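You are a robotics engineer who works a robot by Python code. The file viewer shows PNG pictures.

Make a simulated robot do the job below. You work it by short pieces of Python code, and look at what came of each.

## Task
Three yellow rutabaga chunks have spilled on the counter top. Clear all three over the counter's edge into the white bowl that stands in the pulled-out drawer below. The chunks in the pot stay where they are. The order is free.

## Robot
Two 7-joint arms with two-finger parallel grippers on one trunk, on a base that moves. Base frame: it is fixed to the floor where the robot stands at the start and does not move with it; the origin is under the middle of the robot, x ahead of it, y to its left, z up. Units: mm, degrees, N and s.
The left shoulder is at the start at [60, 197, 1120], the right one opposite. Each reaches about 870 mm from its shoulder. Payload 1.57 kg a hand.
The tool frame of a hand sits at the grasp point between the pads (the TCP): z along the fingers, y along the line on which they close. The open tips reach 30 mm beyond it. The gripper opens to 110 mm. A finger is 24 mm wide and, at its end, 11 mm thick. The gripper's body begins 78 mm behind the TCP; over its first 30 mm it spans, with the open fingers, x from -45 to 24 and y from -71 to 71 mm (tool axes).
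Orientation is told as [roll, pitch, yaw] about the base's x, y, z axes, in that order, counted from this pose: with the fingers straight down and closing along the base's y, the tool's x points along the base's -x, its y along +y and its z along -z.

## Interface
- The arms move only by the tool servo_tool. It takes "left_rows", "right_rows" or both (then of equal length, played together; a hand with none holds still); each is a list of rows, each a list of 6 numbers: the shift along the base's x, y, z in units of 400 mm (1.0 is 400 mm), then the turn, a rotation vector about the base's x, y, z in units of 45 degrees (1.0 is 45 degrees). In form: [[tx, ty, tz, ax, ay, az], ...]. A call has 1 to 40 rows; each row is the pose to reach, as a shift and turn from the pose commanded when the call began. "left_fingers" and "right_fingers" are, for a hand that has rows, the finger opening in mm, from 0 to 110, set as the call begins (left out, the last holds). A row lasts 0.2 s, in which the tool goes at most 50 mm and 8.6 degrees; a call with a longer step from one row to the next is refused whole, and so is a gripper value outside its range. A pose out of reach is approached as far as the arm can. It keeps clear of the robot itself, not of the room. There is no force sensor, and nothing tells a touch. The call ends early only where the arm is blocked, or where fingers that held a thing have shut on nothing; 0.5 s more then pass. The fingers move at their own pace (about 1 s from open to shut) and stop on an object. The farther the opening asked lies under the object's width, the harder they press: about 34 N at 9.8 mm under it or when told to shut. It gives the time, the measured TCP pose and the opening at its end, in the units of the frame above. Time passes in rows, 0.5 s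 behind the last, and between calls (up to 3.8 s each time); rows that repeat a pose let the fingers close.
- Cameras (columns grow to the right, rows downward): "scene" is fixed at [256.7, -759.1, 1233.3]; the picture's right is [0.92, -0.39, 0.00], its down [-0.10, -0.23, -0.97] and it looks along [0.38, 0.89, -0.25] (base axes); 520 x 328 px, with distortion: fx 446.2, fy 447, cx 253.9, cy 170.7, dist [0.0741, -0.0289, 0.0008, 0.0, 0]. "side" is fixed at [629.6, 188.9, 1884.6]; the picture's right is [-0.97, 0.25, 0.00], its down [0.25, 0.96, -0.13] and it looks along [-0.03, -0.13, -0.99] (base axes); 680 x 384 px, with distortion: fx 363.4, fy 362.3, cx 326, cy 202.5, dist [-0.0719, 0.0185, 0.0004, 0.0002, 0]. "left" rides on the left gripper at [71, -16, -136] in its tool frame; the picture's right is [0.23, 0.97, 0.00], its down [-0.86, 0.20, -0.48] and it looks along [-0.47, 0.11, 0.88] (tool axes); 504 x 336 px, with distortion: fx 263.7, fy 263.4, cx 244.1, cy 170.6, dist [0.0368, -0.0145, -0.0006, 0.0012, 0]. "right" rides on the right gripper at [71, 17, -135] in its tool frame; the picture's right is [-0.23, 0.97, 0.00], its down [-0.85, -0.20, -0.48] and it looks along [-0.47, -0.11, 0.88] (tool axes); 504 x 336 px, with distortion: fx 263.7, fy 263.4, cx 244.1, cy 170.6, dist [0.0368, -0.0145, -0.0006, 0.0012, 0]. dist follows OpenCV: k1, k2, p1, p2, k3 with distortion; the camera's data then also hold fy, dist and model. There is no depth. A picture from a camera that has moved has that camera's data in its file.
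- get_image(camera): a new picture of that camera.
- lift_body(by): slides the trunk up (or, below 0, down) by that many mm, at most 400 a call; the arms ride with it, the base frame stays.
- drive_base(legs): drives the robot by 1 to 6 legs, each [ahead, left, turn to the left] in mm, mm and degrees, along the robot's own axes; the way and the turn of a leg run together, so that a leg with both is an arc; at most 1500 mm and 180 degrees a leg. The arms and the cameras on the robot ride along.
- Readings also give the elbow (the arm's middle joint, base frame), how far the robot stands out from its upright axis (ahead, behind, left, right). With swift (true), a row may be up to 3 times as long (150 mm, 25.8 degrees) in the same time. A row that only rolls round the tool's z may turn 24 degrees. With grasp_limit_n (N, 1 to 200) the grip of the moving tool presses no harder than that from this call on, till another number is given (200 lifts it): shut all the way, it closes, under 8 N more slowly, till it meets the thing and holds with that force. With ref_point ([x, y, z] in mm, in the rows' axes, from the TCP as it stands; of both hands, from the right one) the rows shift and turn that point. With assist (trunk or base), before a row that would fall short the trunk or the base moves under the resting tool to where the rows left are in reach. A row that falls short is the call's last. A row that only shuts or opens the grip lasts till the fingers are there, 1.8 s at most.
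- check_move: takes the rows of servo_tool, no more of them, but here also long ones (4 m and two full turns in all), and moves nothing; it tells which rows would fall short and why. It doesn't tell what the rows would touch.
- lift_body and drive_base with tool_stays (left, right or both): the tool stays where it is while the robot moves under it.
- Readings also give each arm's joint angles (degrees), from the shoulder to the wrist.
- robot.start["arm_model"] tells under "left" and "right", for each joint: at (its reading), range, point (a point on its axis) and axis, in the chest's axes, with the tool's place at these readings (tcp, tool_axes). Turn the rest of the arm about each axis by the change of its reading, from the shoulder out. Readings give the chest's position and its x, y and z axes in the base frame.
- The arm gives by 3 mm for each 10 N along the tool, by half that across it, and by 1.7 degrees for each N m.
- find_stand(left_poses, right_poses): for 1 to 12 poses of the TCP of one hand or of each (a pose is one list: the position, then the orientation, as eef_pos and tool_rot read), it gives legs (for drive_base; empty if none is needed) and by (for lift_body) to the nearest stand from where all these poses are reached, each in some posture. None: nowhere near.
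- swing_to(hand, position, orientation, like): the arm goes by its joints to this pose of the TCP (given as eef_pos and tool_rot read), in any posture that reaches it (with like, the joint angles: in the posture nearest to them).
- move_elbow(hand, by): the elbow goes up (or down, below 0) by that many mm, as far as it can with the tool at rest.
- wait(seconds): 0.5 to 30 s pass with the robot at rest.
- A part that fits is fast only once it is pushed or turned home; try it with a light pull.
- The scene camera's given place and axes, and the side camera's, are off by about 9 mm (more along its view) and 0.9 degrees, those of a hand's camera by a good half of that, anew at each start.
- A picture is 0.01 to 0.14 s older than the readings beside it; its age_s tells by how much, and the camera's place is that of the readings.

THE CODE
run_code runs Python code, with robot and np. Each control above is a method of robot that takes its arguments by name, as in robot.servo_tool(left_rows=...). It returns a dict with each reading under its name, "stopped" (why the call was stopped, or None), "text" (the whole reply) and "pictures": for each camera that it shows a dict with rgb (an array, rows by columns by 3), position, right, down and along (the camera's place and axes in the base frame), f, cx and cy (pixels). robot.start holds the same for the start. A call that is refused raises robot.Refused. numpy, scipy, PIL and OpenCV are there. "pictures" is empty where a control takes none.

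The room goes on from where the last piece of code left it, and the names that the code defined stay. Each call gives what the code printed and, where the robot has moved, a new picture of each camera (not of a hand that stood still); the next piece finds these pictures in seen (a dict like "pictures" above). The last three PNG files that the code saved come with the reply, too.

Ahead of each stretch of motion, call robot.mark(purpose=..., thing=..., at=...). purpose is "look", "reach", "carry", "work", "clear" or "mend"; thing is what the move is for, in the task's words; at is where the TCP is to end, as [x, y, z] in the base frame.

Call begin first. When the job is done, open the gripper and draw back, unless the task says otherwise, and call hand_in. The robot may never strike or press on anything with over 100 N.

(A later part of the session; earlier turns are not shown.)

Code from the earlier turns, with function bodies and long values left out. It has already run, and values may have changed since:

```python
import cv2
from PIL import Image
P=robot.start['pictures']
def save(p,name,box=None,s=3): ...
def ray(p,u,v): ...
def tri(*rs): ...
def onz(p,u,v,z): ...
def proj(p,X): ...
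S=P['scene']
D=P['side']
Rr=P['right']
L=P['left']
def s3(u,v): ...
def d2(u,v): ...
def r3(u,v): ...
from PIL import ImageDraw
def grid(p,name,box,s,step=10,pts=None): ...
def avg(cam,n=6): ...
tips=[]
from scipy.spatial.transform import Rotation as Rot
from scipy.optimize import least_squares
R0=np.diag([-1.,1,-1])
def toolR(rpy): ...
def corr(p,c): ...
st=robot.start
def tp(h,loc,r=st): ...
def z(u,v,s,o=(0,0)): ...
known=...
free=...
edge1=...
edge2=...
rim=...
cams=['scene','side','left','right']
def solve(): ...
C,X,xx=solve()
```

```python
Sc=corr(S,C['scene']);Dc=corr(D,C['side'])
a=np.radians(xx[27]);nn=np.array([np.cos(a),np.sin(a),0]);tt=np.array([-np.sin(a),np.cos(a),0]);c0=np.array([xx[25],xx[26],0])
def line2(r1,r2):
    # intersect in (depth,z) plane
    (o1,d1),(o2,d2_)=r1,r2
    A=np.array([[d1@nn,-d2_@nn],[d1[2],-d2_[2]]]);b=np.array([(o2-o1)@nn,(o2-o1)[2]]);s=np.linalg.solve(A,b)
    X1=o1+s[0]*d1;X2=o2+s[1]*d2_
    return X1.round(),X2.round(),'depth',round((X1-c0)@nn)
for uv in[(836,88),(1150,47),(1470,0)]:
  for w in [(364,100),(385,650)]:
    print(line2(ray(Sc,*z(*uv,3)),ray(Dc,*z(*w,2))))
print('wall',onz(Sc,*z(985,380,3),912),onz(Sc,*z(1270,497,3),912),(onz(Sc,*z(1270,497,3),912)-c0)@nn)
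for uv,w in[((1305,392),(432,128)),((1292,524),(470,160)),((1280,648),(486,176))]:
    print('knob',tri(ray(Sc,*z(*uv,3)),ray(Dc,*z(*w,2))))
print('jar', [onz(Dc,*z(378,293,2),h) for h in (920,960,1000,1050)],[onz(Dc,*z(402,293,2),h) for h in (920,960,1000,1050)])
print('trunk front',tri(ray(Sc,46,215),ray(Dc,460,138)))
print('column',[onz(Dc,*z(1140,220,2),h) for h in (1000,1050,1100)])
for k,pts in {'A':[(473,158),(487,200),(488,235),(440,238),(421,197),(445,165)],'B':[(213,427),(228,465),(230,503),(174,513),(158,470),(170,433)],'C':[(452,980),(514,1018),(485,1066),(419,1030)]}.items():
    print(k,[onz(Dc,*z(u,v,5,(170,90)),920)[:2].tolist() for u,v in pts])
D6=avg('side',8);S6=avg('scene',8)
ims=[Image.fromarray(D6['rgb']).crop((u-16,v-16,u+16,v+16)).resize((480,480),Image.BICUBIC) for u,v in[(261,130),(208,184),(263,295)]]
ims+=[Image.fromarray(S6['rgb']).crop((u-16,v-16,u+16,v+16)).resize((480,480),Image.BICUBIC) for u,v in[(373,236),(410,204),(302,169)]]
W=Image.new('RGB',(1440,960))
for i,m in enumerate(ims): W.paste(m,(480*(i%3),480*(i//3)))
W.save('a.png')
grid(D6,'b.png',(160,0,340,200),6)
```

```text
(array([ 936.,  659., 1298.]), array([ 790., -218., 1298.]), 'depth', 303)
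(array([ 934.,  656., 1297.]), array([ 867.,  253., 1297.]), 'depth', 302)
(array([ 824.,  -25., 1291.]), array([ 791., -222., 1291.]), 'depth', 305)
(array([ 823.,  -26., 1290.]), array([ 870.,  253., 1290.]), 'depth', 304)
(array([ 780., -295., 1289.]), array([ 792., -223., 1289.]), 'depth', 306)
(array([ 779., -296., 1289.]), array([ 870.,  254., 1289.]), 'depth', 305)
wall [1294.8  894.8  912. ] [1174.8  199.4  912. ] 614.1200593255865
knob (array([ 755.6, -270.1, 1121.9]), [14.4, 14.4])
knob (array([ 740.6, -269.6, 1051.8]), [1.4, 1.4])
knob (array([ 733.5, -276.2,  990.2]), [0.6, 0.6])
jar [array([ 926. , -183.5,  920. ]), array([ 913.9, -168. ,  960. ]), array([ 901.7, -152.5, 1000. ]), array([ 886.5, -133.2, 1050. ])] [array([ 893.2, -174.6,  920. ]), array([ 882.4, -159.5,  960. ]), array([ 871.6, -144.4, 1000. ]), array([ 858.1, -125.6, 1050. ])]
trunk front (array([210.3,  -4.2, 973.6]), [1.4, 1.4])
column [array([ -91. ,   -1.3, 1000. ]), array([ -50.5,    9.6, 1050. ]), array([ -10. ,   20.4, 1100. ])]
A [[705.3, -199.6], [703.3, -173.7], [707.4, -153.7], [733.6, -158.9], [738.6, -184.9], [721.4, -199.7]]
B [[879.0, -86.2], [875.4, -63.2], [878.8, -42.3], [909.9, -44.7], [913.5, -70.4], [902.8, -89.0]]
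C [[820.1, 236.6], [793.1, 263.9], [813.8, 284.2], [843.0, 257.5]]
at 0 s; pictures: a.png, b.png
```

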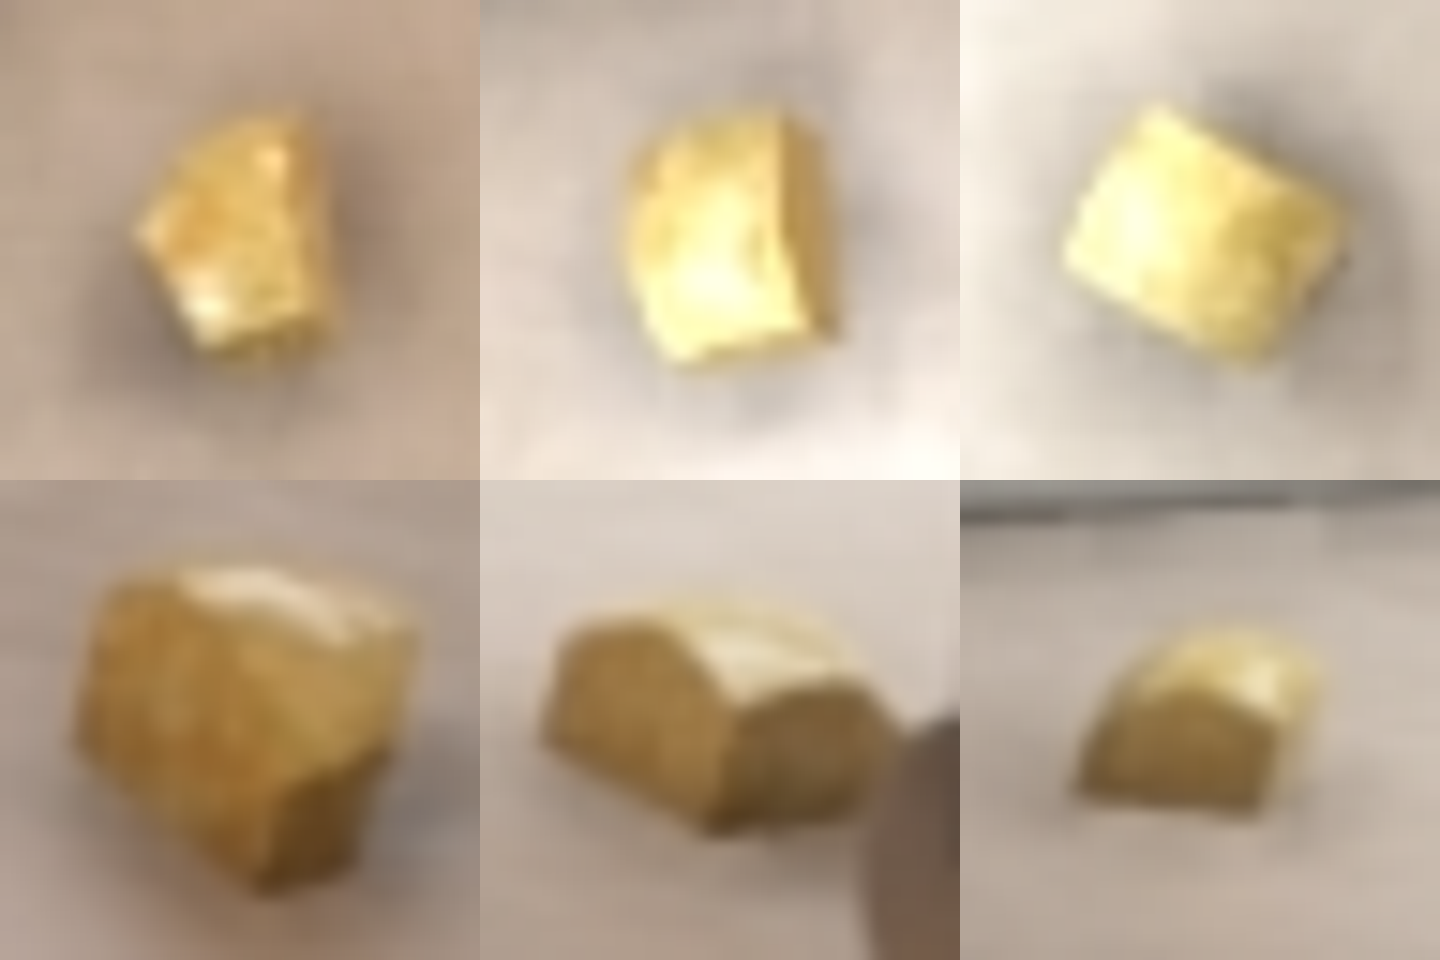

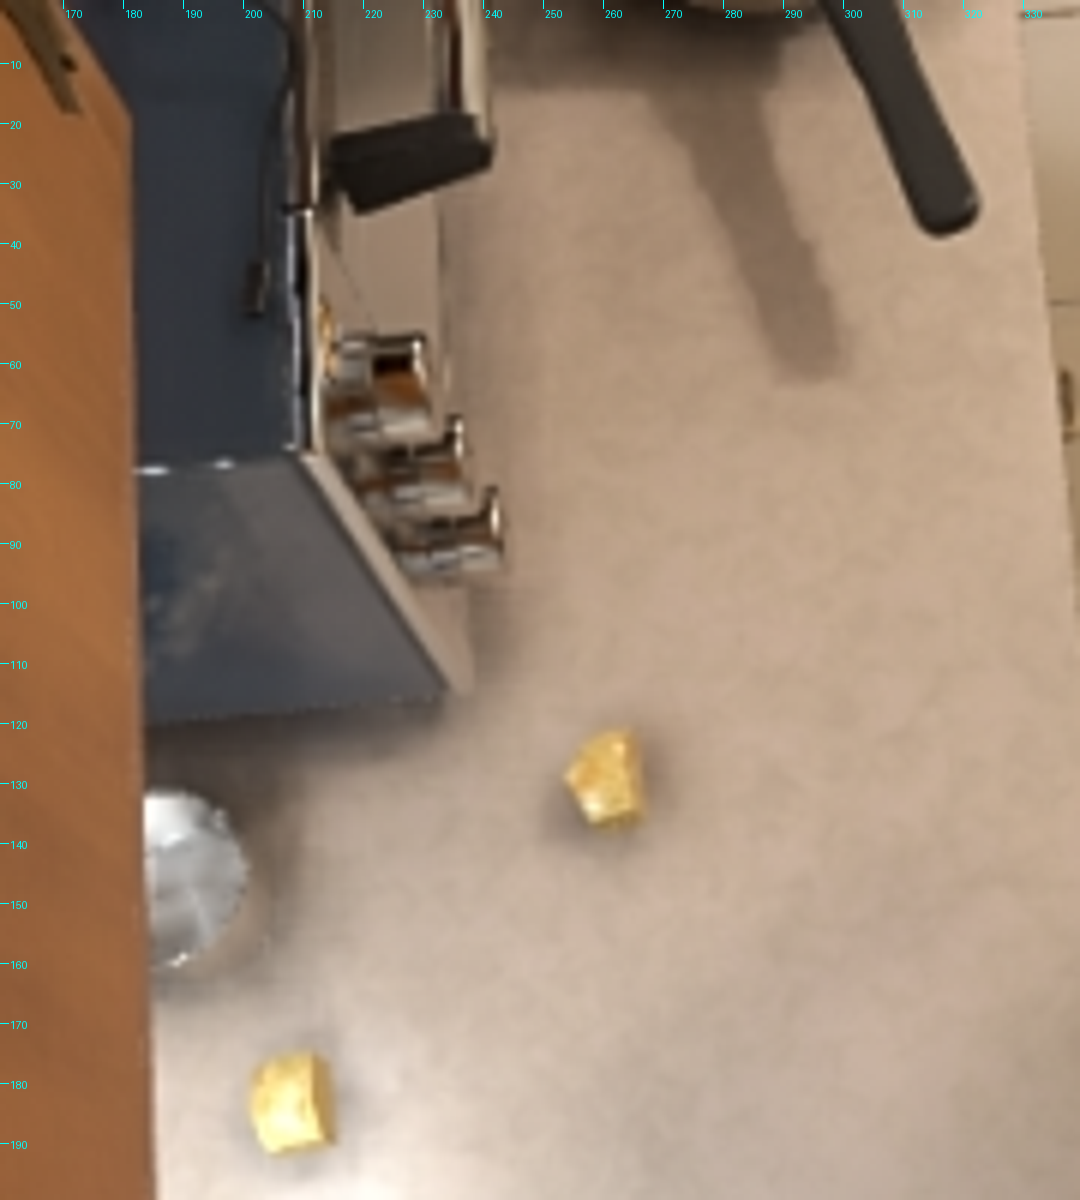

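```python
print('trunk',[onz(Dc,*z(u,v,2),974)[:2].tolist() for u,v in[(930,80),(910,190),(922,280),(960,355),(1010,425),(1050,452),(1230,395),(1280,280),(1260,170),(1200,90),(1110,50)]])
print('wheels',[onz(Dc,*z(u,v,2),76)[:2].tolist() for u,v in[(935,420),(1000,420),(965,435),(812,285),(840,276)]], onz(Rr,*z(650,97,3),76),onz(Rr,*z(615,30,3),76))
print('base body',[onz(Dc,*z(u,v,2),280)[:2].tolist() for u,v in[(850,277),(908,226),(920,398),(980,390)]])
print('drawer', [onz(Dc,*z(u,v,2),845)[:2].tolist() for u,v in[(897,268),(935,545),(690,298),(885,284),(720,585)]], 'handle',onz(Dc,465,210,790))
print('cab handles',onz(corr(Rr,C['right']),*z(405,398,3),790))
def fs(**k):
    r=robot.find_stand(**k);print(r['text'])
fs(right_poses=[[893,-66,935,0,-35,0]])
fs(right_poses=[[893,-66,935,0,-45,0]])
fs(right_poses=[[893,-66,935,0,-40,0],[718,-177,938,0,-15,0],[363,145,790,0,0,30]],left_poses=[[818,260,935,0,-30,-30],[363,145,790,0,0,-30]])
fs(left_poses=[[893,-66,935,0,-35,-5],[718,-177,938,0,-15,-10],[818,260,935,0,-30,-30],[363,145,790,0,0,-30]])
```

```text
trunk [[108.9, -272.6], [188.1, -123.4], [211.6, 1.0], [193.7, 110.1], [158.0, 214.5], [117.4, 261.5], [-149.3, 253.6], [-279.3, 121.9], [-312.7, -35.5], [-271.9, -170.2], [-163.2, -258.8]]
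wheels [[-119.2, 174.8], [-283.7, 217.9], [-183.0, 231.3], [86.1, -243.9], [8.0, -249.2]] [ 285.4 -222.    76. ] [ 200.3 -245.6   76. ]
base body [[56.1, -191.6], [-114.4, -277.2], [-16.6, 120.0], [-157.2, 137.5]]
drawer [[184.0, -53.1], [252.6, 355.0], [498.9, -85.4], [209.4, -33.7], [566.2, 329.0]] handle [183.  180.4 790. ]
cab handles [ 430.2 -370.2  790. ]
legs: [[150.0, -225.0, 0.0], [0.0, 0.0, 60.0]]
by: 0.0
legs: [[0.0, 0.0, 60.0]]
by: 0.0
legs: None
by: None
legs: [[150.0, -225.0, 0.0], [0.0, 0.0, -30.0]]
by: 0.0
at 0 s; pictures: scene, side
```

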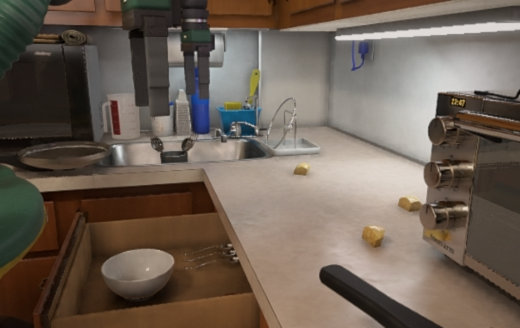

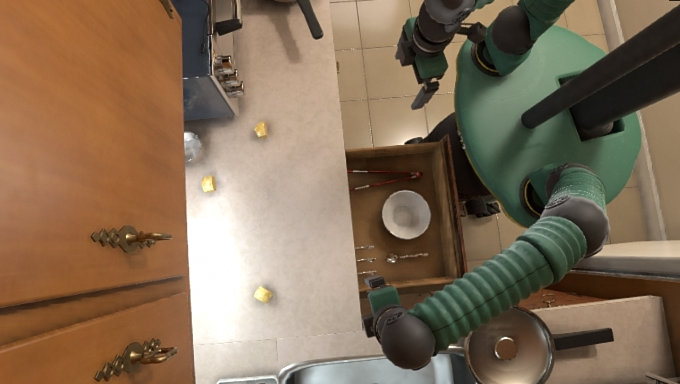

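```python
AM=st['arm_model']
cur=dict(st)
cmd={h:(np.array(st[h+'_eef_pos']),toolR(st[h+'_tool_rot'])) for h in('left','right')}
def row(h,p,R):
    p0,Rc=cmd[h]
    return [float(v) for v in np.r_[(np.array(p)-p0)/400,np.degrees(Rot.from_matrix(R@Rc.T).as_rotvec())/45]]
def ori(tilt,head,yaw):
    # fingers lean by tilt toward heading; closing line turned by yaw
    ax=np.array([np.sin(np.radians(head)),-np.cos(np.radians(head)),0])
    return Rot.from_rotvec(ax*np.radians(tilt)).as_matrix()@Rot.from_euler('z',yaw,degrees=True).as_matrix()@R0
def chk(h,*poses):
    r=robot.check_move(**{h+'_rows':[row(h,p,R) for p,R in poses]});print(r['text']);return r
def fk(h,q):
    m=AM[h];R=np.eye(3);t=np.zeros(3);pts=[]
    for i in range(7):
        p=np.array(m['point'][i]);ax=np.array(m['axis'][i]);pts.append(R@p+t)
        Ri=Rot.from_rotvec(ax/np.linalg.norm(ax)*np.radians(q[i]-m['at'][i])).as_matrix()
        t=R@(p-Ri@p)+t;R=R@Ri
    return R@np.array(m['tcp'])+t,R@np.array(m['tool_axes']).T,np.array(pts)
for t in (30,35,40,45): print('C',t);chk('left',([818,260,935],ori(t,0,-20)))
for t in (5,10,15,20): print('A',t);chk('right',([718,-177,940],ori(t,0,0)))
for t in (55,65,70): print('B',t);chk('right',([893,-66,935],ori(t,8,0)))
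for x in(363,313,283,263):
  for yaw in (0,45):
    print('bowl',x,yaw);chk('right',([x+50,145,1000],ori(0,0,yaw)),([x,145,785],ori(0,0,yaw)))
for x in(363,313,283,263):
  for yaw in (0,-45):
    print('bowl left',x,yaw);chk('left',([x+50,145,1000],ori(0,0,yaw)),([x,145,785],ori(0,0,yaw)))
```

```text
C 30
left hand would fall short: row 1 (row 1: the arm is stretched; short by 34.0 mm and 3.0 degrees; no clear posture reaches the last pose from here; it does with the base 100.0 mm ahead and 0.0 to the left; it does with the tool turned by [11.0, -27.0, 6.0] degrees about the base axes; with assist the robot looks for a place from which the rows are in reach)
C 35
every row is in reach
C 40
every row is in reach
C 45
every row is in reach
A 5
right hand would fall short: row 1 (row 1: the arm is stretched; short by 20.0 mm and 0.0 degrees; no clear posture reaches the last pose from here; it does with the base 100.0 mm ahead and 0.0 to the left; it does with the tool turned by [0.0, -15.0, 0.0] degrees about the base axes; with assist the robot looks for a place from which the rows are in reach)
A 10
every row is in reach
A 15
every row is in reach
A 20
every row is in reach
B 55
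right hand would fall short: row 1 (row 1: the arm is stretched; short by 26.0 mm and 2.0 degrees; no clear posture reaches the last pose from here; it does with the base 100.0 mm ahead and 0.0 to the left; with assist the robot looks for a place from which the rows are in reach)
B 65
every row is in reach
B 70
every row is in reach
bowl 363 0
every row is in reach
bowl 363 45
every row is in reach
bowl 313 0
every row is in reach
bowl 313 45
every row is in reach
bowl 283 0
every row is in reach
bowl 283 45
every row is in reach
bowl 263 0
every row is in reach
bowl 263 45
every row is in reach
bowl left 363 0
every row is in reach
bowl left 363 -45
every row is in reach
bowl left 313 0
every row is in reach
bowl left 313 -45
every row is in reach
bowl left 283 0
every row is in reach
bowl left 283 -45
every row is in reach
bowl left 263 0
left hand would fall short: row 2 (row 2: joint 4 at its end (1 is at the shoulder); short by 133.0 mm and 0.0 degrees; the last pose is in reach with the trunk moved by 50.0 mm; with assist the robot looks for a place from which the rows are in reach)
bowl left 263 -45
left hand would fall short: row 2 (row 2: joint 4 at its end (1 is at the shoulder); short by 133.0 mm and 0.0 degrees; the last pose is in reach with the trunk moved by 50.0 mm; with assist the robot looks for a place from which the rows are in reach)
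at 0 s; pictures: scene, side
```

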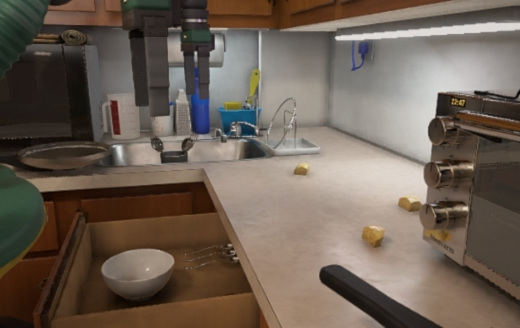

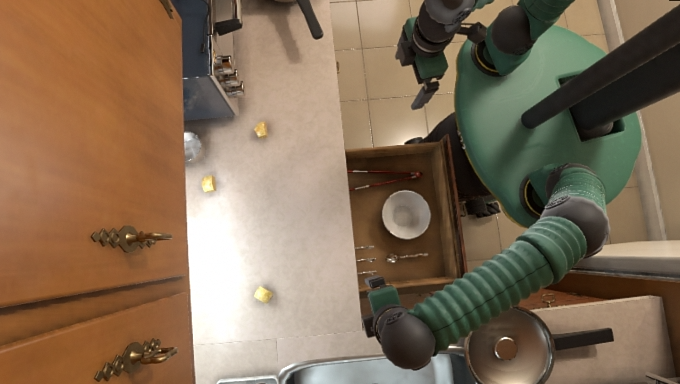

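```python
for uv in[(0,278),(20,258),(0,300),(0,314)]:
    o,d=ray(Sc,*uv)
    print(uv,[(o+d*(y-o[1])/d[1]).round().tolist() for y in(-220,-53,0,100,200,300)])
im=np.clip(S6['rgb'].astype(float)**.7*255**.3*1.2,0,255).astype(np.uint8)
grid(dict(S6,rgb=im),'a.png',(0,150,130,328),6)
im=np.clip(D6['rgb'].astype(float)**.6*255**.4,0,255).astype(np.uint8)
grid(dict(D6,rgb=im),'b.png',(380,0,680,260),4,20)
```

```text
(0, 278) [[168.0, -220.0, 980.0], [143.0, -53.0, 903.0], [134.0, 0.0, 879.0], [119.0, 100.0, 833.0], [103.0, 200.0, 787.0], [88.0, 300.0, 741.0]]
(20, 258) [[190.0, -220.0, 1000.0], [171.0, -53.0, 929.0], [165.0, 0.0, 907.0], [154.0, 100.0, 864.0], [142.0, 200.0, 822.0], [131.0, 300.0, 780.0]]
(0, 300) [[165.0, -220.0, 953.0], [139.0, -53.0, 868.0], [130.0, 0.0, 841.0], [114.0, 100.0, 790.0], [98.0, 200.0, 739.0], [82.0, 300.0, 688.0]]
(0, 314) [[163.0, -220.0, 936.0], [136.0, -53.0, 845.0], [127.0, 0.0, 817.0], [111.0, 100.0, 763.0], [94.0, 200.0, 708.0], [78.0, 300.0, 654.0]]
at 0 s; pictures: a.png, b.png
```

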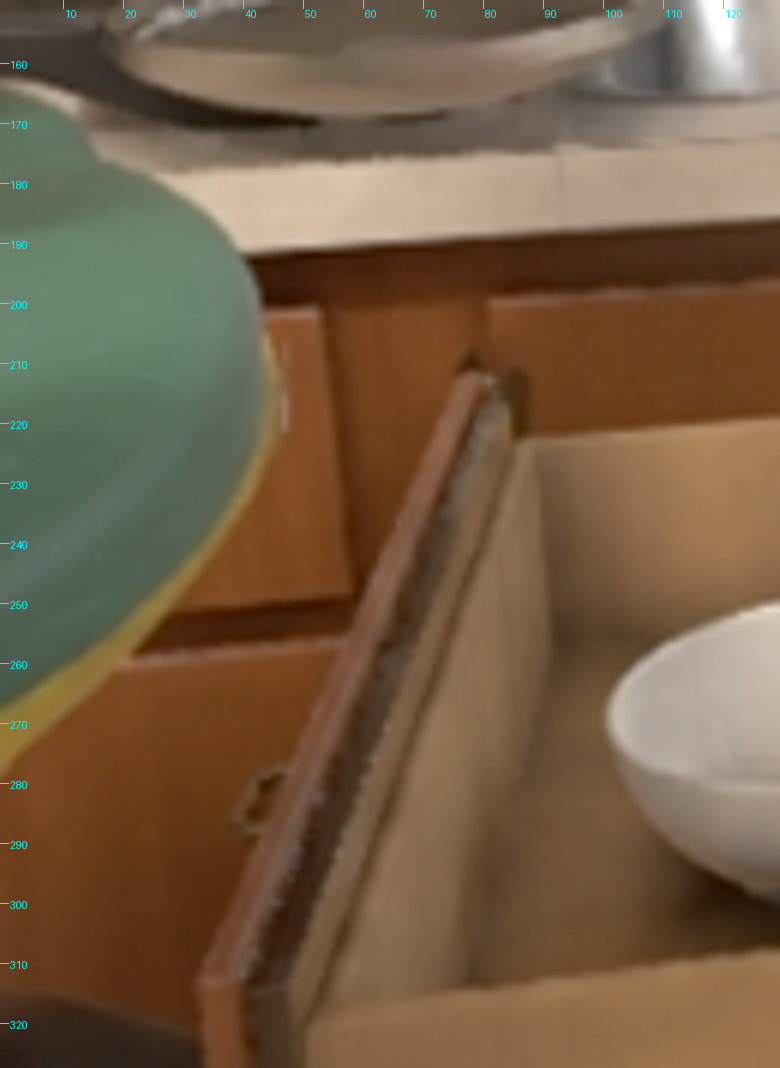

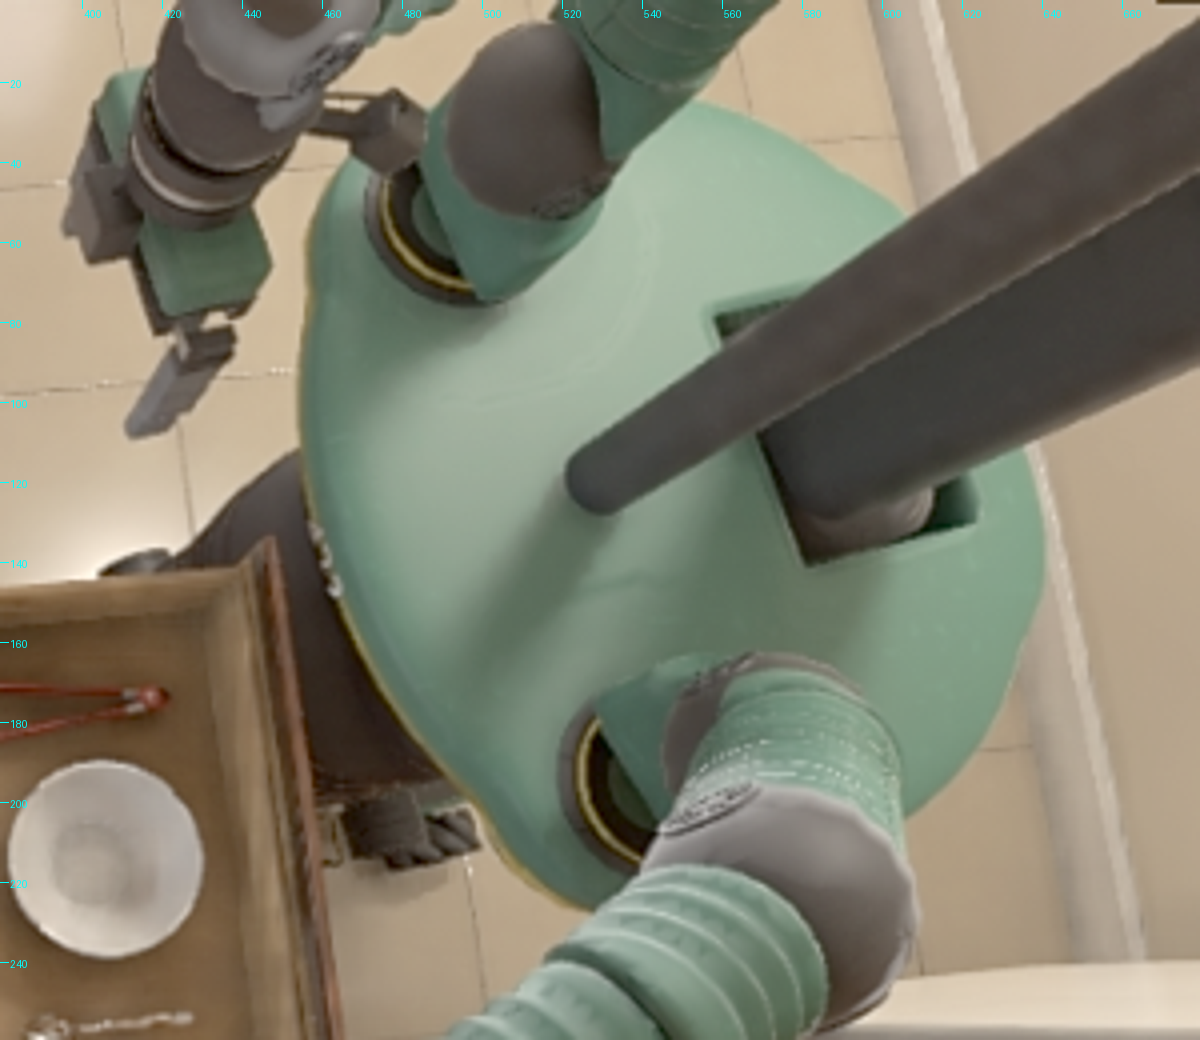

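```python
from scipy.interpolate import PchipInterpolator
from scipy.spatial.transform import Slerp
def upd(r):
    cur.update({k:v for k,v in r.items() if k!='pictures'})
    for h in('left','right'): cmd[h]=(np.array(cur[h+'_eef_pos'],float),toolR(cur[h+'_tool_rot']))
    return r
def path(h,wps,v=42,w=7.8,nmin=3):
    ps=np.array([cmd[h][0]]+[np.array(p,float) for p,R in wps]);Rs=[cmd[h][1]]+[R for p,R in wps]
    rv=np.array([np.degrees(Rot.from_matrix(R@Rs[0].T).as_rotvec()) for R in Rs])
    s=np.r_[0,np.cumsum(np.maximum(np.linalg.norm(np.diff(ps,axis=0),axis=1)/v,np.linalg.norm(np.diff(rv,axis=0),axis=1)/w)+1e-6)]
    F=PchipInterpolator(s,np.c_[ps,rv]);u=np.linspace(0,s[-1],600);Q=F(u);dQ=np.diff(Q,axis=0)
    Ls=np.r_[0,np.cumsum(np.maximum(np.linalg.norm(dQ[:,:3],axis=1)/v,np.linalg.norm(dQ[:,3:],axis=1)/w))]
    n=nmin
    while True:
        k=np.arange(n);sp=np.minimum(1,np.minimum((k+1)/2.5,(n-k)/3.2))
        if sp.sum()>=Ls[-1]:break
        n+=1
    Q=F(np.interp(np.cumsum(sp)/sp.sum()*Ls[-1],Ls,u))
    return [(q[:3],Rot.from_rotvec(np.radians(q[3:])).as_matrix()@Rs[0]) for q in Q]
def go(h,wps,fingers=None,dry=False,v=42,w=7.8,**k):
    rows=[row(h,p,R) for p,R in path(h,wps,v,w)]
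    t=robot.check_move(**{h+'_rows':rows})['text'];print(len(rows),'rows:',t)
    if dry or 'every row' not in t: return None
    if fingers is not None:k[h+'_fingers']=fingers
    r=upd(robot.servo_tool(**{h+'_rows':rows},**k));show(r,h);return r
def show(r,h): print({k:r[k] for k in('stopped','t',h+'_eef_pos',h+'_tool_rot',h+'_gripper_width',h+'_joint angles',h+'_elbow','chest position')})
RA=ori(18,-33,-88);GA=np.array([716,-174,948.])
preA=GA-RA[:,2]*70
print(preA,RA.round(2))
if 'every row' in chk('right',(preA,RA),(GA,RA))['text']:
    robot.mark(purpose='reach',thing='rutabaga chunk by the toaster oven',at=GA.tolist())
    rA=go('right',[(preA,RA)],fingers=66)
```

```text
[ 697.85855793 -162.21880977 1014.57395614] [[-0.01  0.97  0.26]
 [ 0.98  0.06 -0.17]
 [-0.18  0.25 -0.95]]
every row is in reach
14 rows: every row is in reach
{'stopped': None, 't': 4.0, 'right_eef_pos': [696.9, -162.5, 1017.2], 'right_tool_rot': [14.9, -10.4, -89.4], 'right_gripper_width': 66.2, 'right_joint angles': [-10.1, 51.5, -5.8, 51.6, -7.9, 63.2, 97.8], 'right_elbow': [321.8, -153.8, 1287.4], 'chest position': [3.7, 1.6, 1119.5]}
at 4 s; pictures: scene, right, side
```

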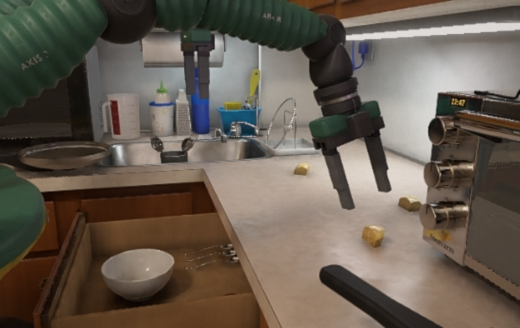

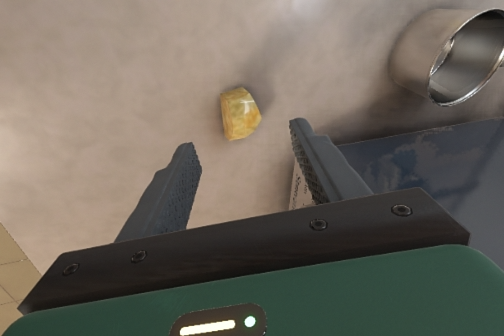

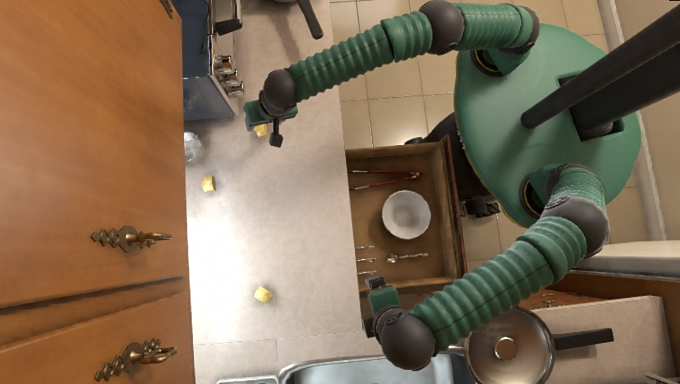

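```python
R1=seen['right'];S1=seen['scene'];D1=seen['side'];r1=dict(cur)
def tipsof(h,r,wd=None):
    wd=r[h+'_gripper_width']/2 if wd is None else wd/2
    return [tp(h,[sx,sy,30],r) for sx in(-12,12) for sy in(-wd-11,-wd,wd,wd+11)]
R1c=corr(R1,C['right'])
gt=[GA+RA@[sx,sy,30] for sx in(-12,12) for sy in(-33,33)]
grid(R1c,'a.png',(160,60,340,190),7,pts=tipsof('right',r1)+[X['A']]+gt)
grid(corr(S1,C['scene']),'b.png',(320,150,440,260),9,pts=tipsof('right',r1)+[X['A']]+gt)
grid(R1c,'c.png',(0,0,504,336),3,20)
print(np.round(gt))
```

```text
[[ 692. -193.  913.]
 [ 756. -189.  930.]
 [ 692. -169.  909.]
 [ 756. -165.  926.]]
at 4 s; pictures: a.png, b.png, c.png
```

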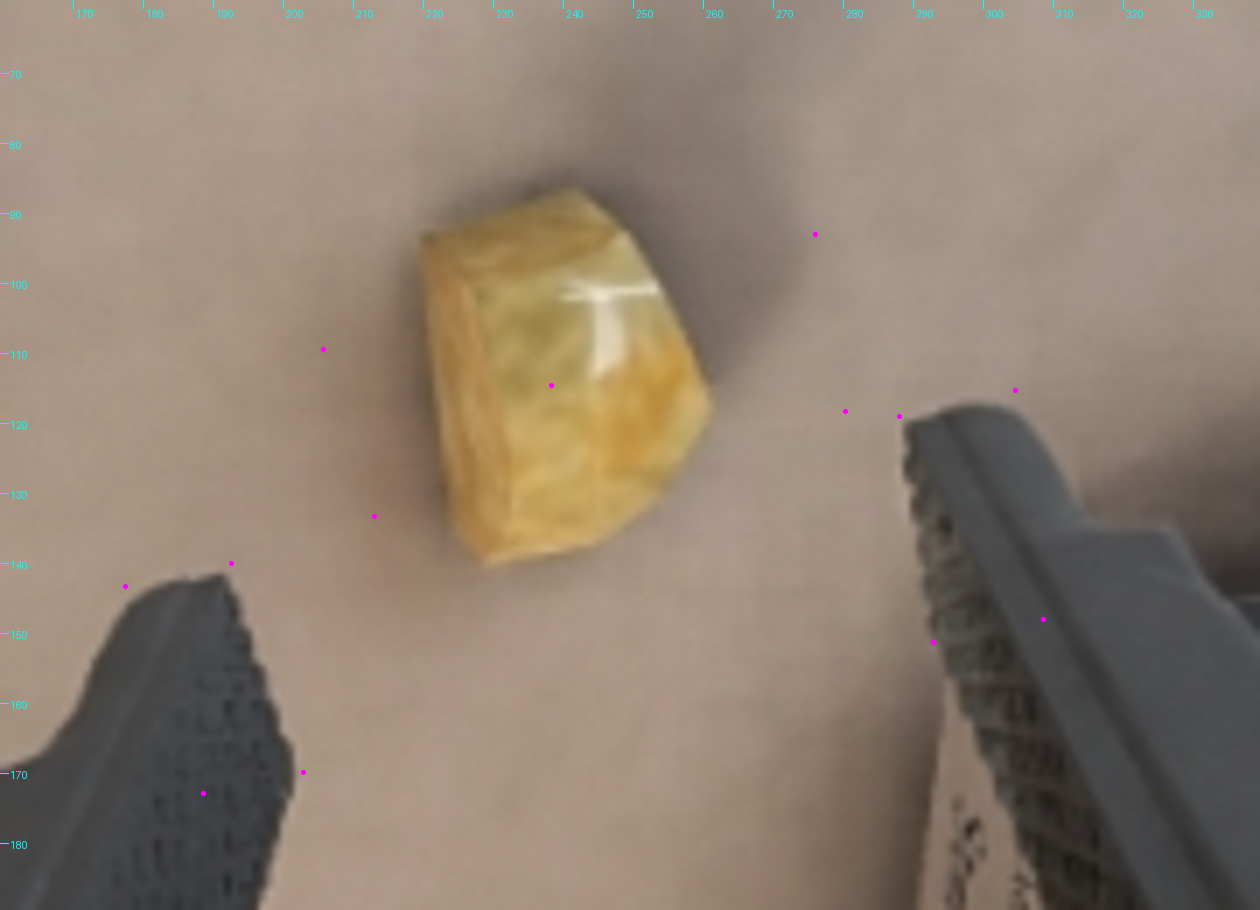

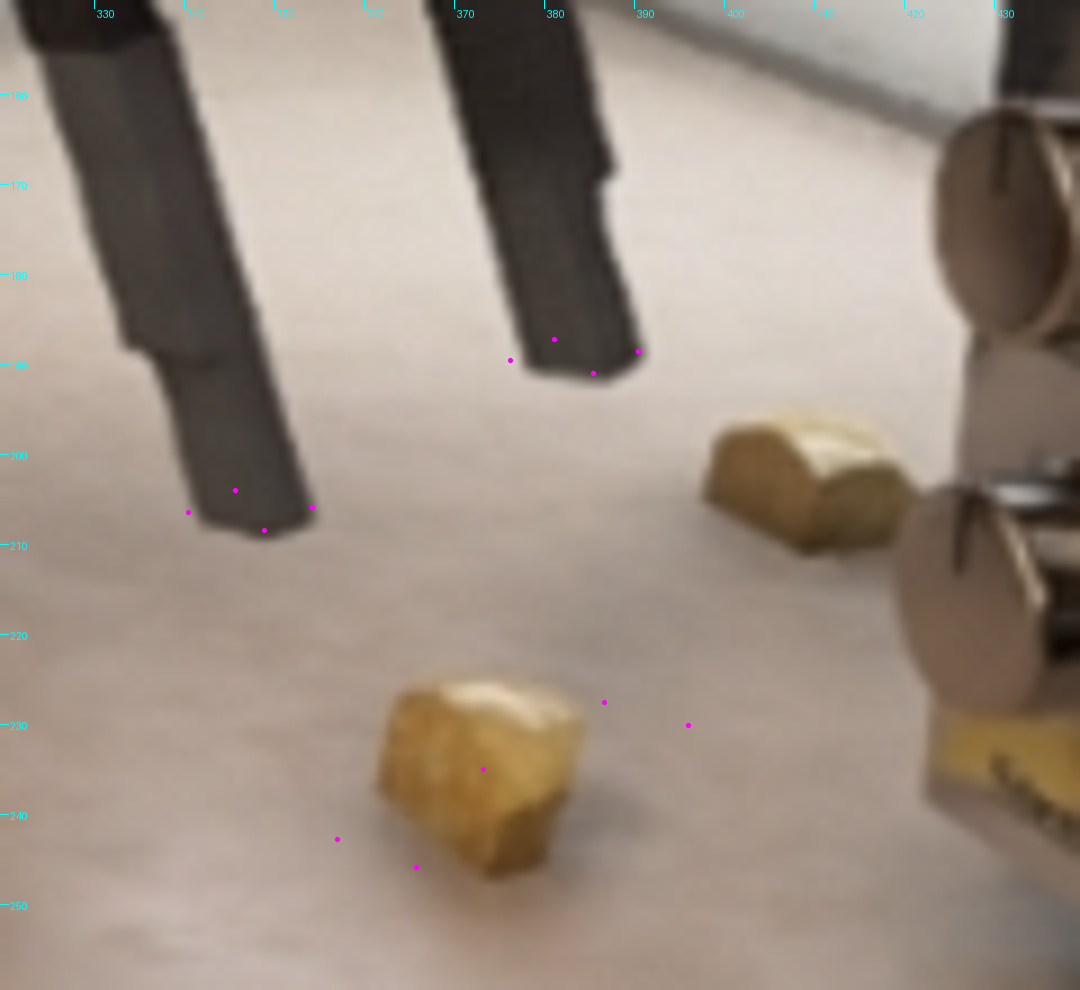

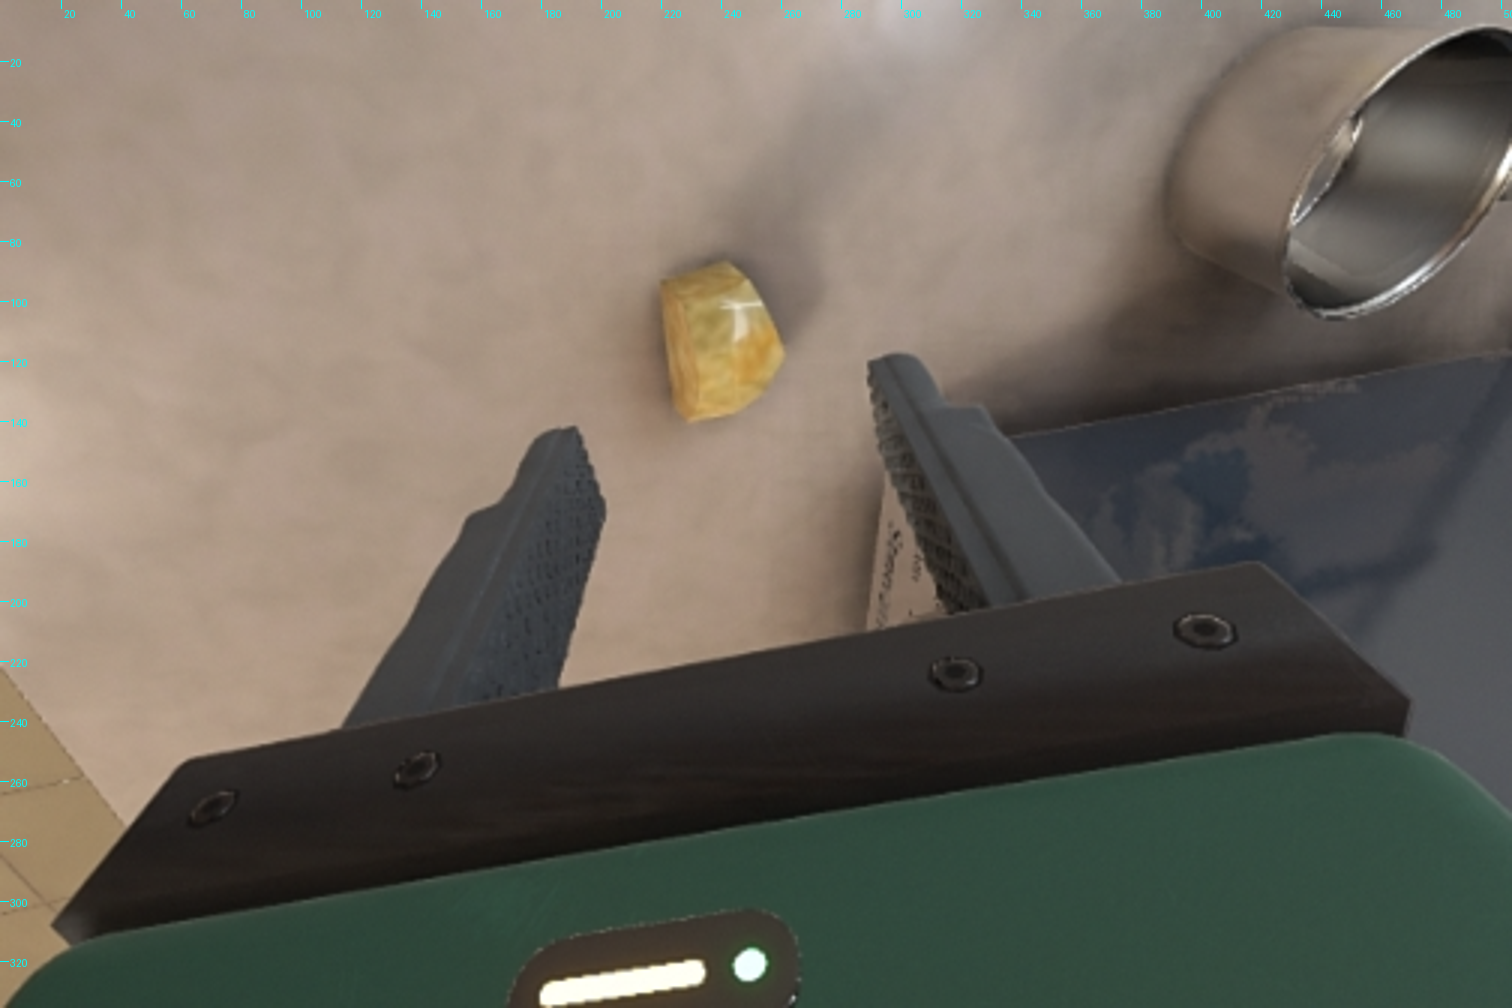

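```python
known+=[('scene',S1,tp('right',[-12,-44,30],r1),(349,209.5),.8),('scene',S1,tp('right',[-12,-33,30],r1),(354.8,207),.8),('scene',S1,tp('right',[-12,33,30],r1),(386.3,192),.8),('scene',S1,tp('right',[-12,44,30],r1),(391.5,189.3),.8),
('right',R1,tp('right',[12,-33,30],r1),(191.7,141.3),2),('right',R1,tp('right',[12,33,30],r1),(288.5,119.8),2)]
free['A1']=[('scene',S1,(361.3,237),.7),('right',R1,(219.5,93),.8)]
free['A2']=[('scene',S1,(384.3,228.7),.7),('right',R1,(261.5,117.5),.8),('side',D,(253.6,129),.8)]
free['A3']=[('scene',S1,(375.5,240.7),.9),('right',R1,(229,140),1)]
edge1+=[('right',R1,(0,222.5)),('right',R1,(41,273))]
C,X,xx=solve()
R1c=corr(R1,C['right']);Sc=corr(S,C['scene']);Dc=corr(D,C['side'])
zc=xx[24]
print([onz(R1c,*uv,zc) for uv in[(219.5,93),(224,133),(241.5,86.5)]],onz(Sc,374,247.3,zc),onz(Sc,380,245.3,zc),onz(R1c,249,93,935),onz(R1c,226.5,99,935))
print('cup',[onz(R1c,*uv,zc) for uv in[(388,62),(393,80),(400,35),(425,10)]])
for h in(960,975,990): print(h,[onz(R1c,*uv,h)[:2] for uv in[(427,86),(446,106),(450,39),(493,9)]],[onz(Dc,*uv,h)[:2] for uv in[(186,131),(196,137)]])
for t,hd in((12,-50),(13,-45),(14,-42)):
    R=ori(t,hd,-84);G=np.array([713,-171,950.]);chk('right',(G,R));print(np.round([G+R@[sx,sy,30] for sx in(-12,12) for sy in(-36,-25,15,25)]).tolist())
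```

```text
scene [-5.02  4.52  2.58 -0.33 -0.22 -0.1 ]
side [-0.08  1.92 -5.44 -0.08  0.07 -0.12]
left [ 2.09  1.81  7.58 -0.2  -0.03 -0.08]
right [-0.    1.04 -2.63 -0.15  0.29  0.03]
counter [912.1 588.6 416.1  -9.4] [1.9 1.6 2.  0.1] bowl [363.7 144.7 790.3  75. ] [1.2 2.1 2.  0.7]
A [ 717.9 -176.1  923.8] [2.5 2.7 2.8]
B [892.4 -65.3 922.7] [2.9 2.8 3.4]
C [817.2 259.7 924.7] [2.8 3.2 4.5]
corner [588.2 415.8 912.5] [1.9 2.4 3.4]
cornerlow [588.5 416.3 874.3] [2.  2.6 3.5]
tongs [283.3  27.2 749.3] [ 2.7  2.6 10.3]
sp1 [477.4 216.  724.5] [1.9 2.3 3.9]
sp2 [483.2 255.4 724.6] [1.9 2.4 4. ]
sp3 [490.3 295.2 724. ] [1.9 2.6 4.1]
toastb [ 771.5 -232.1  933.8] [3.5 3.4 3. ]
toastt [ 772.2 -230.1 1166.9] [3.  3.1 2.3]
drawerR [181.3 -55.  840. ] [2.2 4.5 3.4]
A1 [ 707.7 -156.1  913.5] [0.9 1.  1.4]
A2 [ 736.8 -180.1  933.9] [0.9 1.  1.3]
A3 [ 704.7 -198.5  924.5] [1.  1.2 1.5]
rms 0.36167398063741785 1.7230388383056936
[array([ 707.7, -156.5,  912.1]), array([ 703. , -196.6,  912.1]), array([ 728.6, -156.2,  912.1])] [ 704.5 -196.5  912.1] [ 718.8 -193.7  912.1] [ 728.7 -154.4  935. ] [ 709.1 -154.   935. ]
cup [array([ 882.1, -173.8,  912.1]), array([ 892.5, -195.1,  912.1]), array([ 890.4, -150.8,  912.1]), array([ 912.9, -134.8,  912.1])]
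960 [array([ 884.8, -184.3]), array([ 914.8, -212.9]), array([ 894.9, -147.8]), array([ 929.6, -133.8])] [array([ 912.3, -211.8]), array([ 889.2, -188.2])]
975 [array([ 867.5, -174.6]), array([ 895. , -200.8]), array([ 876.8, -141.1]), array([ 908.6, -128.3])] [array([ 907.8, -205.3]), array([ 885.1, -182. ])]
990 [array([ 850.3, -164.9]), array([ 875.3, -188.8]), array([ 858.7, -134.5]), array([ 887.6, -122.8])] [array([ 903.2, -198.8]), array([ 880.9, -175.9])]
every row is in reach
[[683.0, -192.0, 919.0], [693.0, -190.0, 920.0], [733.0, -186.0, 924.0], [743.0, -185.0, 926.0], [680.0, -168.0, 914.0], [691.0, -167.0, 916.0], [731.0, -162.0, 920.0], [741.0, -161.0, 921.0]]
every row is in reach
[[683.0, -192.0, 918.0], [694.0, -190.0, 919.0], [734.0, -186.0, 925.0], [743.0, -185.0, 926.0], [681.0, -168.0, 914.0], [692.0, -167.0, 915.0], [731.0, -162.0, 921.0], [741.0, -161.0, 922.0]]
every row is in reach
[[684.0, -192.0, 917.0], [695.0, -191.0, 919.0], [734.0, -186.0, 925.0], [744.0, -185.0, 927.0], [682.0, -168.0, 913.0], [693.0, -167.0, 915.0], [732.0, -162.0, 921.0], [742.0, -161.0, 923.0]]
at 4 s; pictures: scene, side
```

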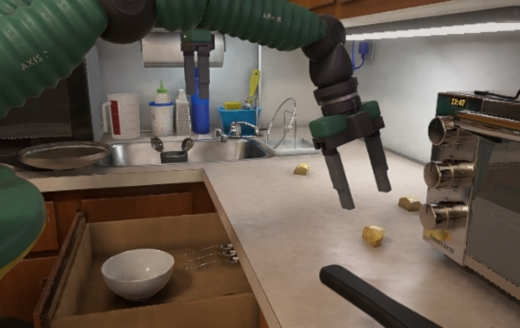

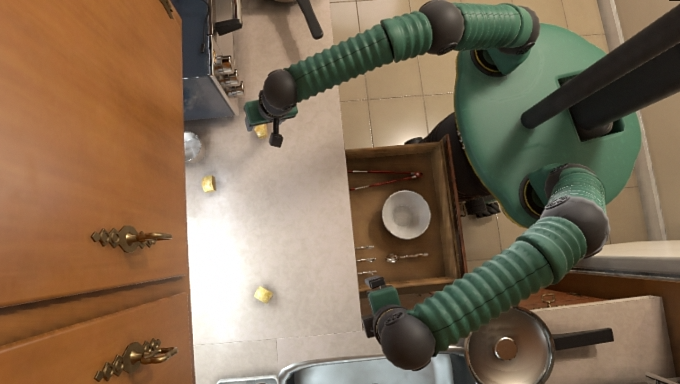

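```python
RA=ori(12,-50,-90);GA=np.array([717,-173,951.5])
robot.mark(purpose='reach',thing='rutabaga chunk by the toaster oven',at=GA.tolist())
r=go('right',[(GA-RA[:,2]*28,RA),(GA,RA)],fingers=54,v=25)
if r and not r['stopped'] and np.linalg.norm(cmd['right'][0]-GA)<5:
    r=upd(robot.servo_tool(right_rows=[[0]*6],right_fingers=0,grasp_limit_n=15));show(r,'right')
```

```text
5 rows: right hand would fall short: row 3, 4, 5 (row 3: the arm is stretched; short by 17.0 mm and 1.0 degrees; the last pose is in reach with the trunk moved by 50.0 mm; with assist the robot looks for a place from which the rows are in reach)
at 4 s; pictures: scene, side
```

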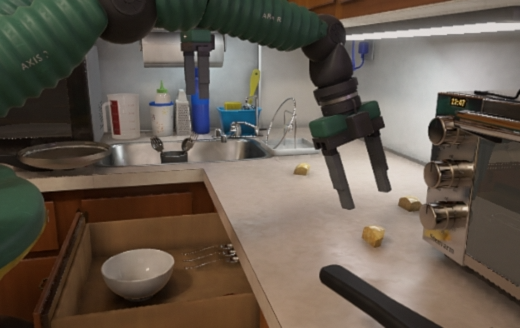

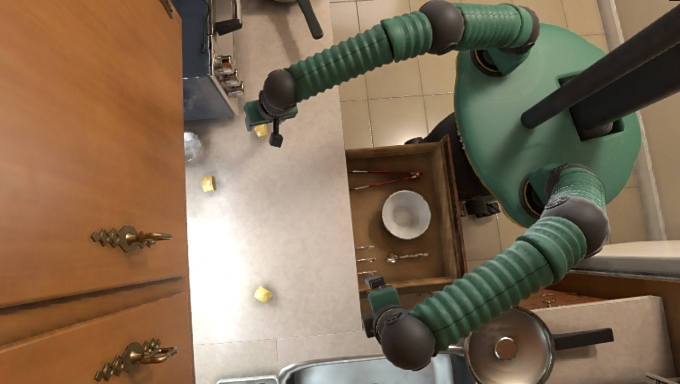

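```python
def wd(h,p,R):
    sh=np.array(cur['chest position'])+np.array(cur['chest axes']).T@np.array(AM[h]['point'][1])
    return round(float(np.linalg.norm(np.array(p)-243*R[:,2]-sh)),1)
print(wd('right',*cmd['right']))
cA=np.array([720.5,-177,929.5])
for t,hd in((12,-50),(12,-35),(13,-30),(14,-28),(15,-25)):
    R=ori(t,hd,-90);G=cA-R[:,2]*23
    print(t,hd,G.round(1),[wd('right',p,Rq) for p,Rq in path('right',[(G,R)],v=25)],np.round([(G+R@[sx,sy,30])[2] for sx in(-12,12) for sy in(-35,15)],1))
    go('right',[(G,R)],dry=True,v=25)
```

```text
591.4
12 -50 [ 717.4 -173.3  952. ] [596.0, 605.7, 617.7, 626.0, 630.3] [919.9 926.6 916.1 922.7]
5 rows: right hand would fall short: row 5 (row 5: the arm is stretched; short by 7.0 mm and 1.0 degrees; the last pose is in reach with the trunk moved by 50.0 mm; with assist the robot looks for a place from which the rows are in reach)
12 -35 [ 716.6 -174.3  952. ] [594.7, 601.5, 610.3, 616.5, 619.7] [918.1 926.6 915.3 923.8]
5 rows: every row is in reach
13 -30 [ 716.  -174.4  951.9] [593.8, 598.9, 605.6, 610.4, 613.0] [917.2 927.  914.5 924.3]
5 rows: every row is in reach
14 -28 [ 715.6 -174.4  951.8] [593.1, 596.9, 602.1, 605.9, 607.9] [916.6 927.3 913.9 924.5]
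5 rows: every row is in reach
15 -25 [ 715.1 -174.5  951.7] [592.4, 594.7, 598.1, 600.8, 602.2] [915.8 927.6 913.2 924.9]
5 rows: every row is in reach
at 4 s; pictures: scene, side
```

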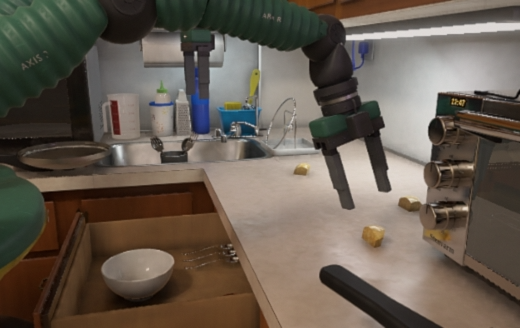

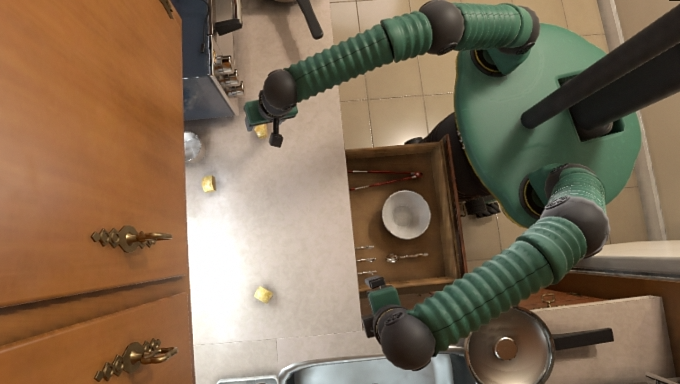

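```python
RA=ori(13,-30,-90);GA=np.array([716,-174.4,952.3])
robot.mark(purpose='reach',thing='rutabaga chunk by the toaster oven',at=GA.tolist())
r=go('right',[(GA,RA)],fingers=54,v=25)
if r and not r['stopped'] and np.linalg.norm(cmd['right'][0]-GA)<5:
    r=upd(robot.servo_tool(right_rows=[[0]*6],right_fingers=0,grasp_limit_n=15));show(r,'right')
    grid(r['pictures']['scene'],'a.png',(320,170,440,270),8)
    grid(r['pictures']['right'],'b.png',(150,60,350,240),5)
```

```text
5 rows: every row is in reach
{'stopped': None, 't': 5.4, 'right_eef_pos': [715.5, -174.7, 951.9], 'right_tool_rot': [11.5, -6.2, -90.5], 'right_gripper_width': 54.2, 'right_joint angles': [-5.7, 64.5, -3.6, 37.7, -4.2, 66.9, 95.6], 'right_elbow': [358.7, -169.9, 1221.8], 'chest position': [4.0, 1.5, 1119.5]}
{'stopped': None, 't': 7.3, 'right_eef_pos': [715.2, -174.4, 953.8], 'right_tool_rot': [11.3, -6.5, -90.5], 'right_gripper_width': 31.5, 'right_joint angles': [-5.8, 65.0, -3.7, 36.4, -4.3, 67.9, 95.6], 'right_elbow': [355.9, -173.7, 1219.8], 'chest position': [3.4, 1.7, 1119.6]}
Traceback (most recent call last):
  File "code14", line 7, in <module>
    grid(r['pictures']['scene'],'a.png',(320,170,440,270),8)
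         ~~~~~~~~~~~~~^^^^^^^^^
KeyError: 'scene'
at 7 s; pictures: scene, right, side
```

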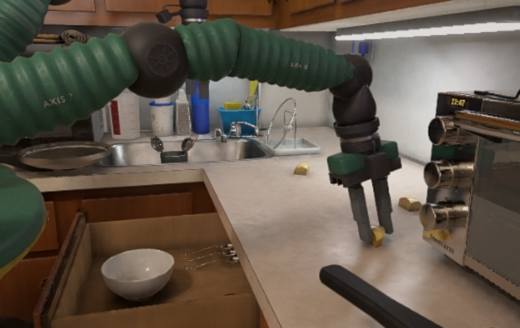

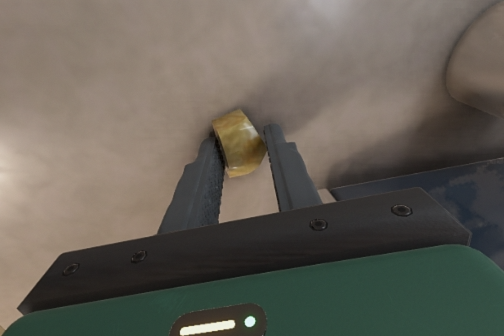

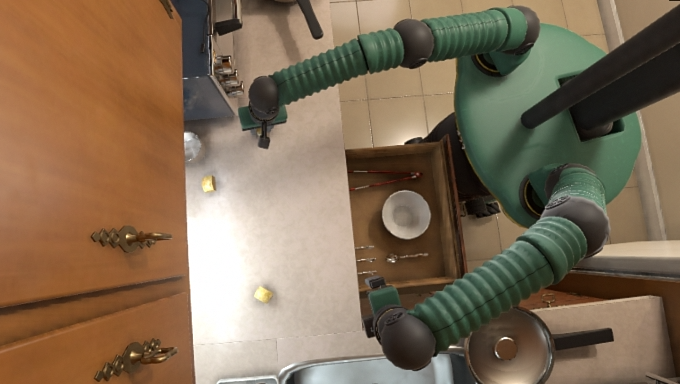

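```python
grid(seen['scene'],'a.png',(320,170,440,270),8)
grid(seen['right'],'b.png',(170,80,320,220),6)
RB0=ori(0,0,-60)
wp=[([695,-160,1000],ori(13,-30,-88)),([520,-10,1025],ori(6,-30,-75)),([385,125,975],RB0)]
go('right',wp,dry=True)
go('right',wp+[([364,145,880],RB0),([364,145,780],RB0)],dry=True)
```

```text
14 rows: every row is in reach
19 rows: every row is in reach
at 7 s; pictures: scene, side, a.png, b.png
```

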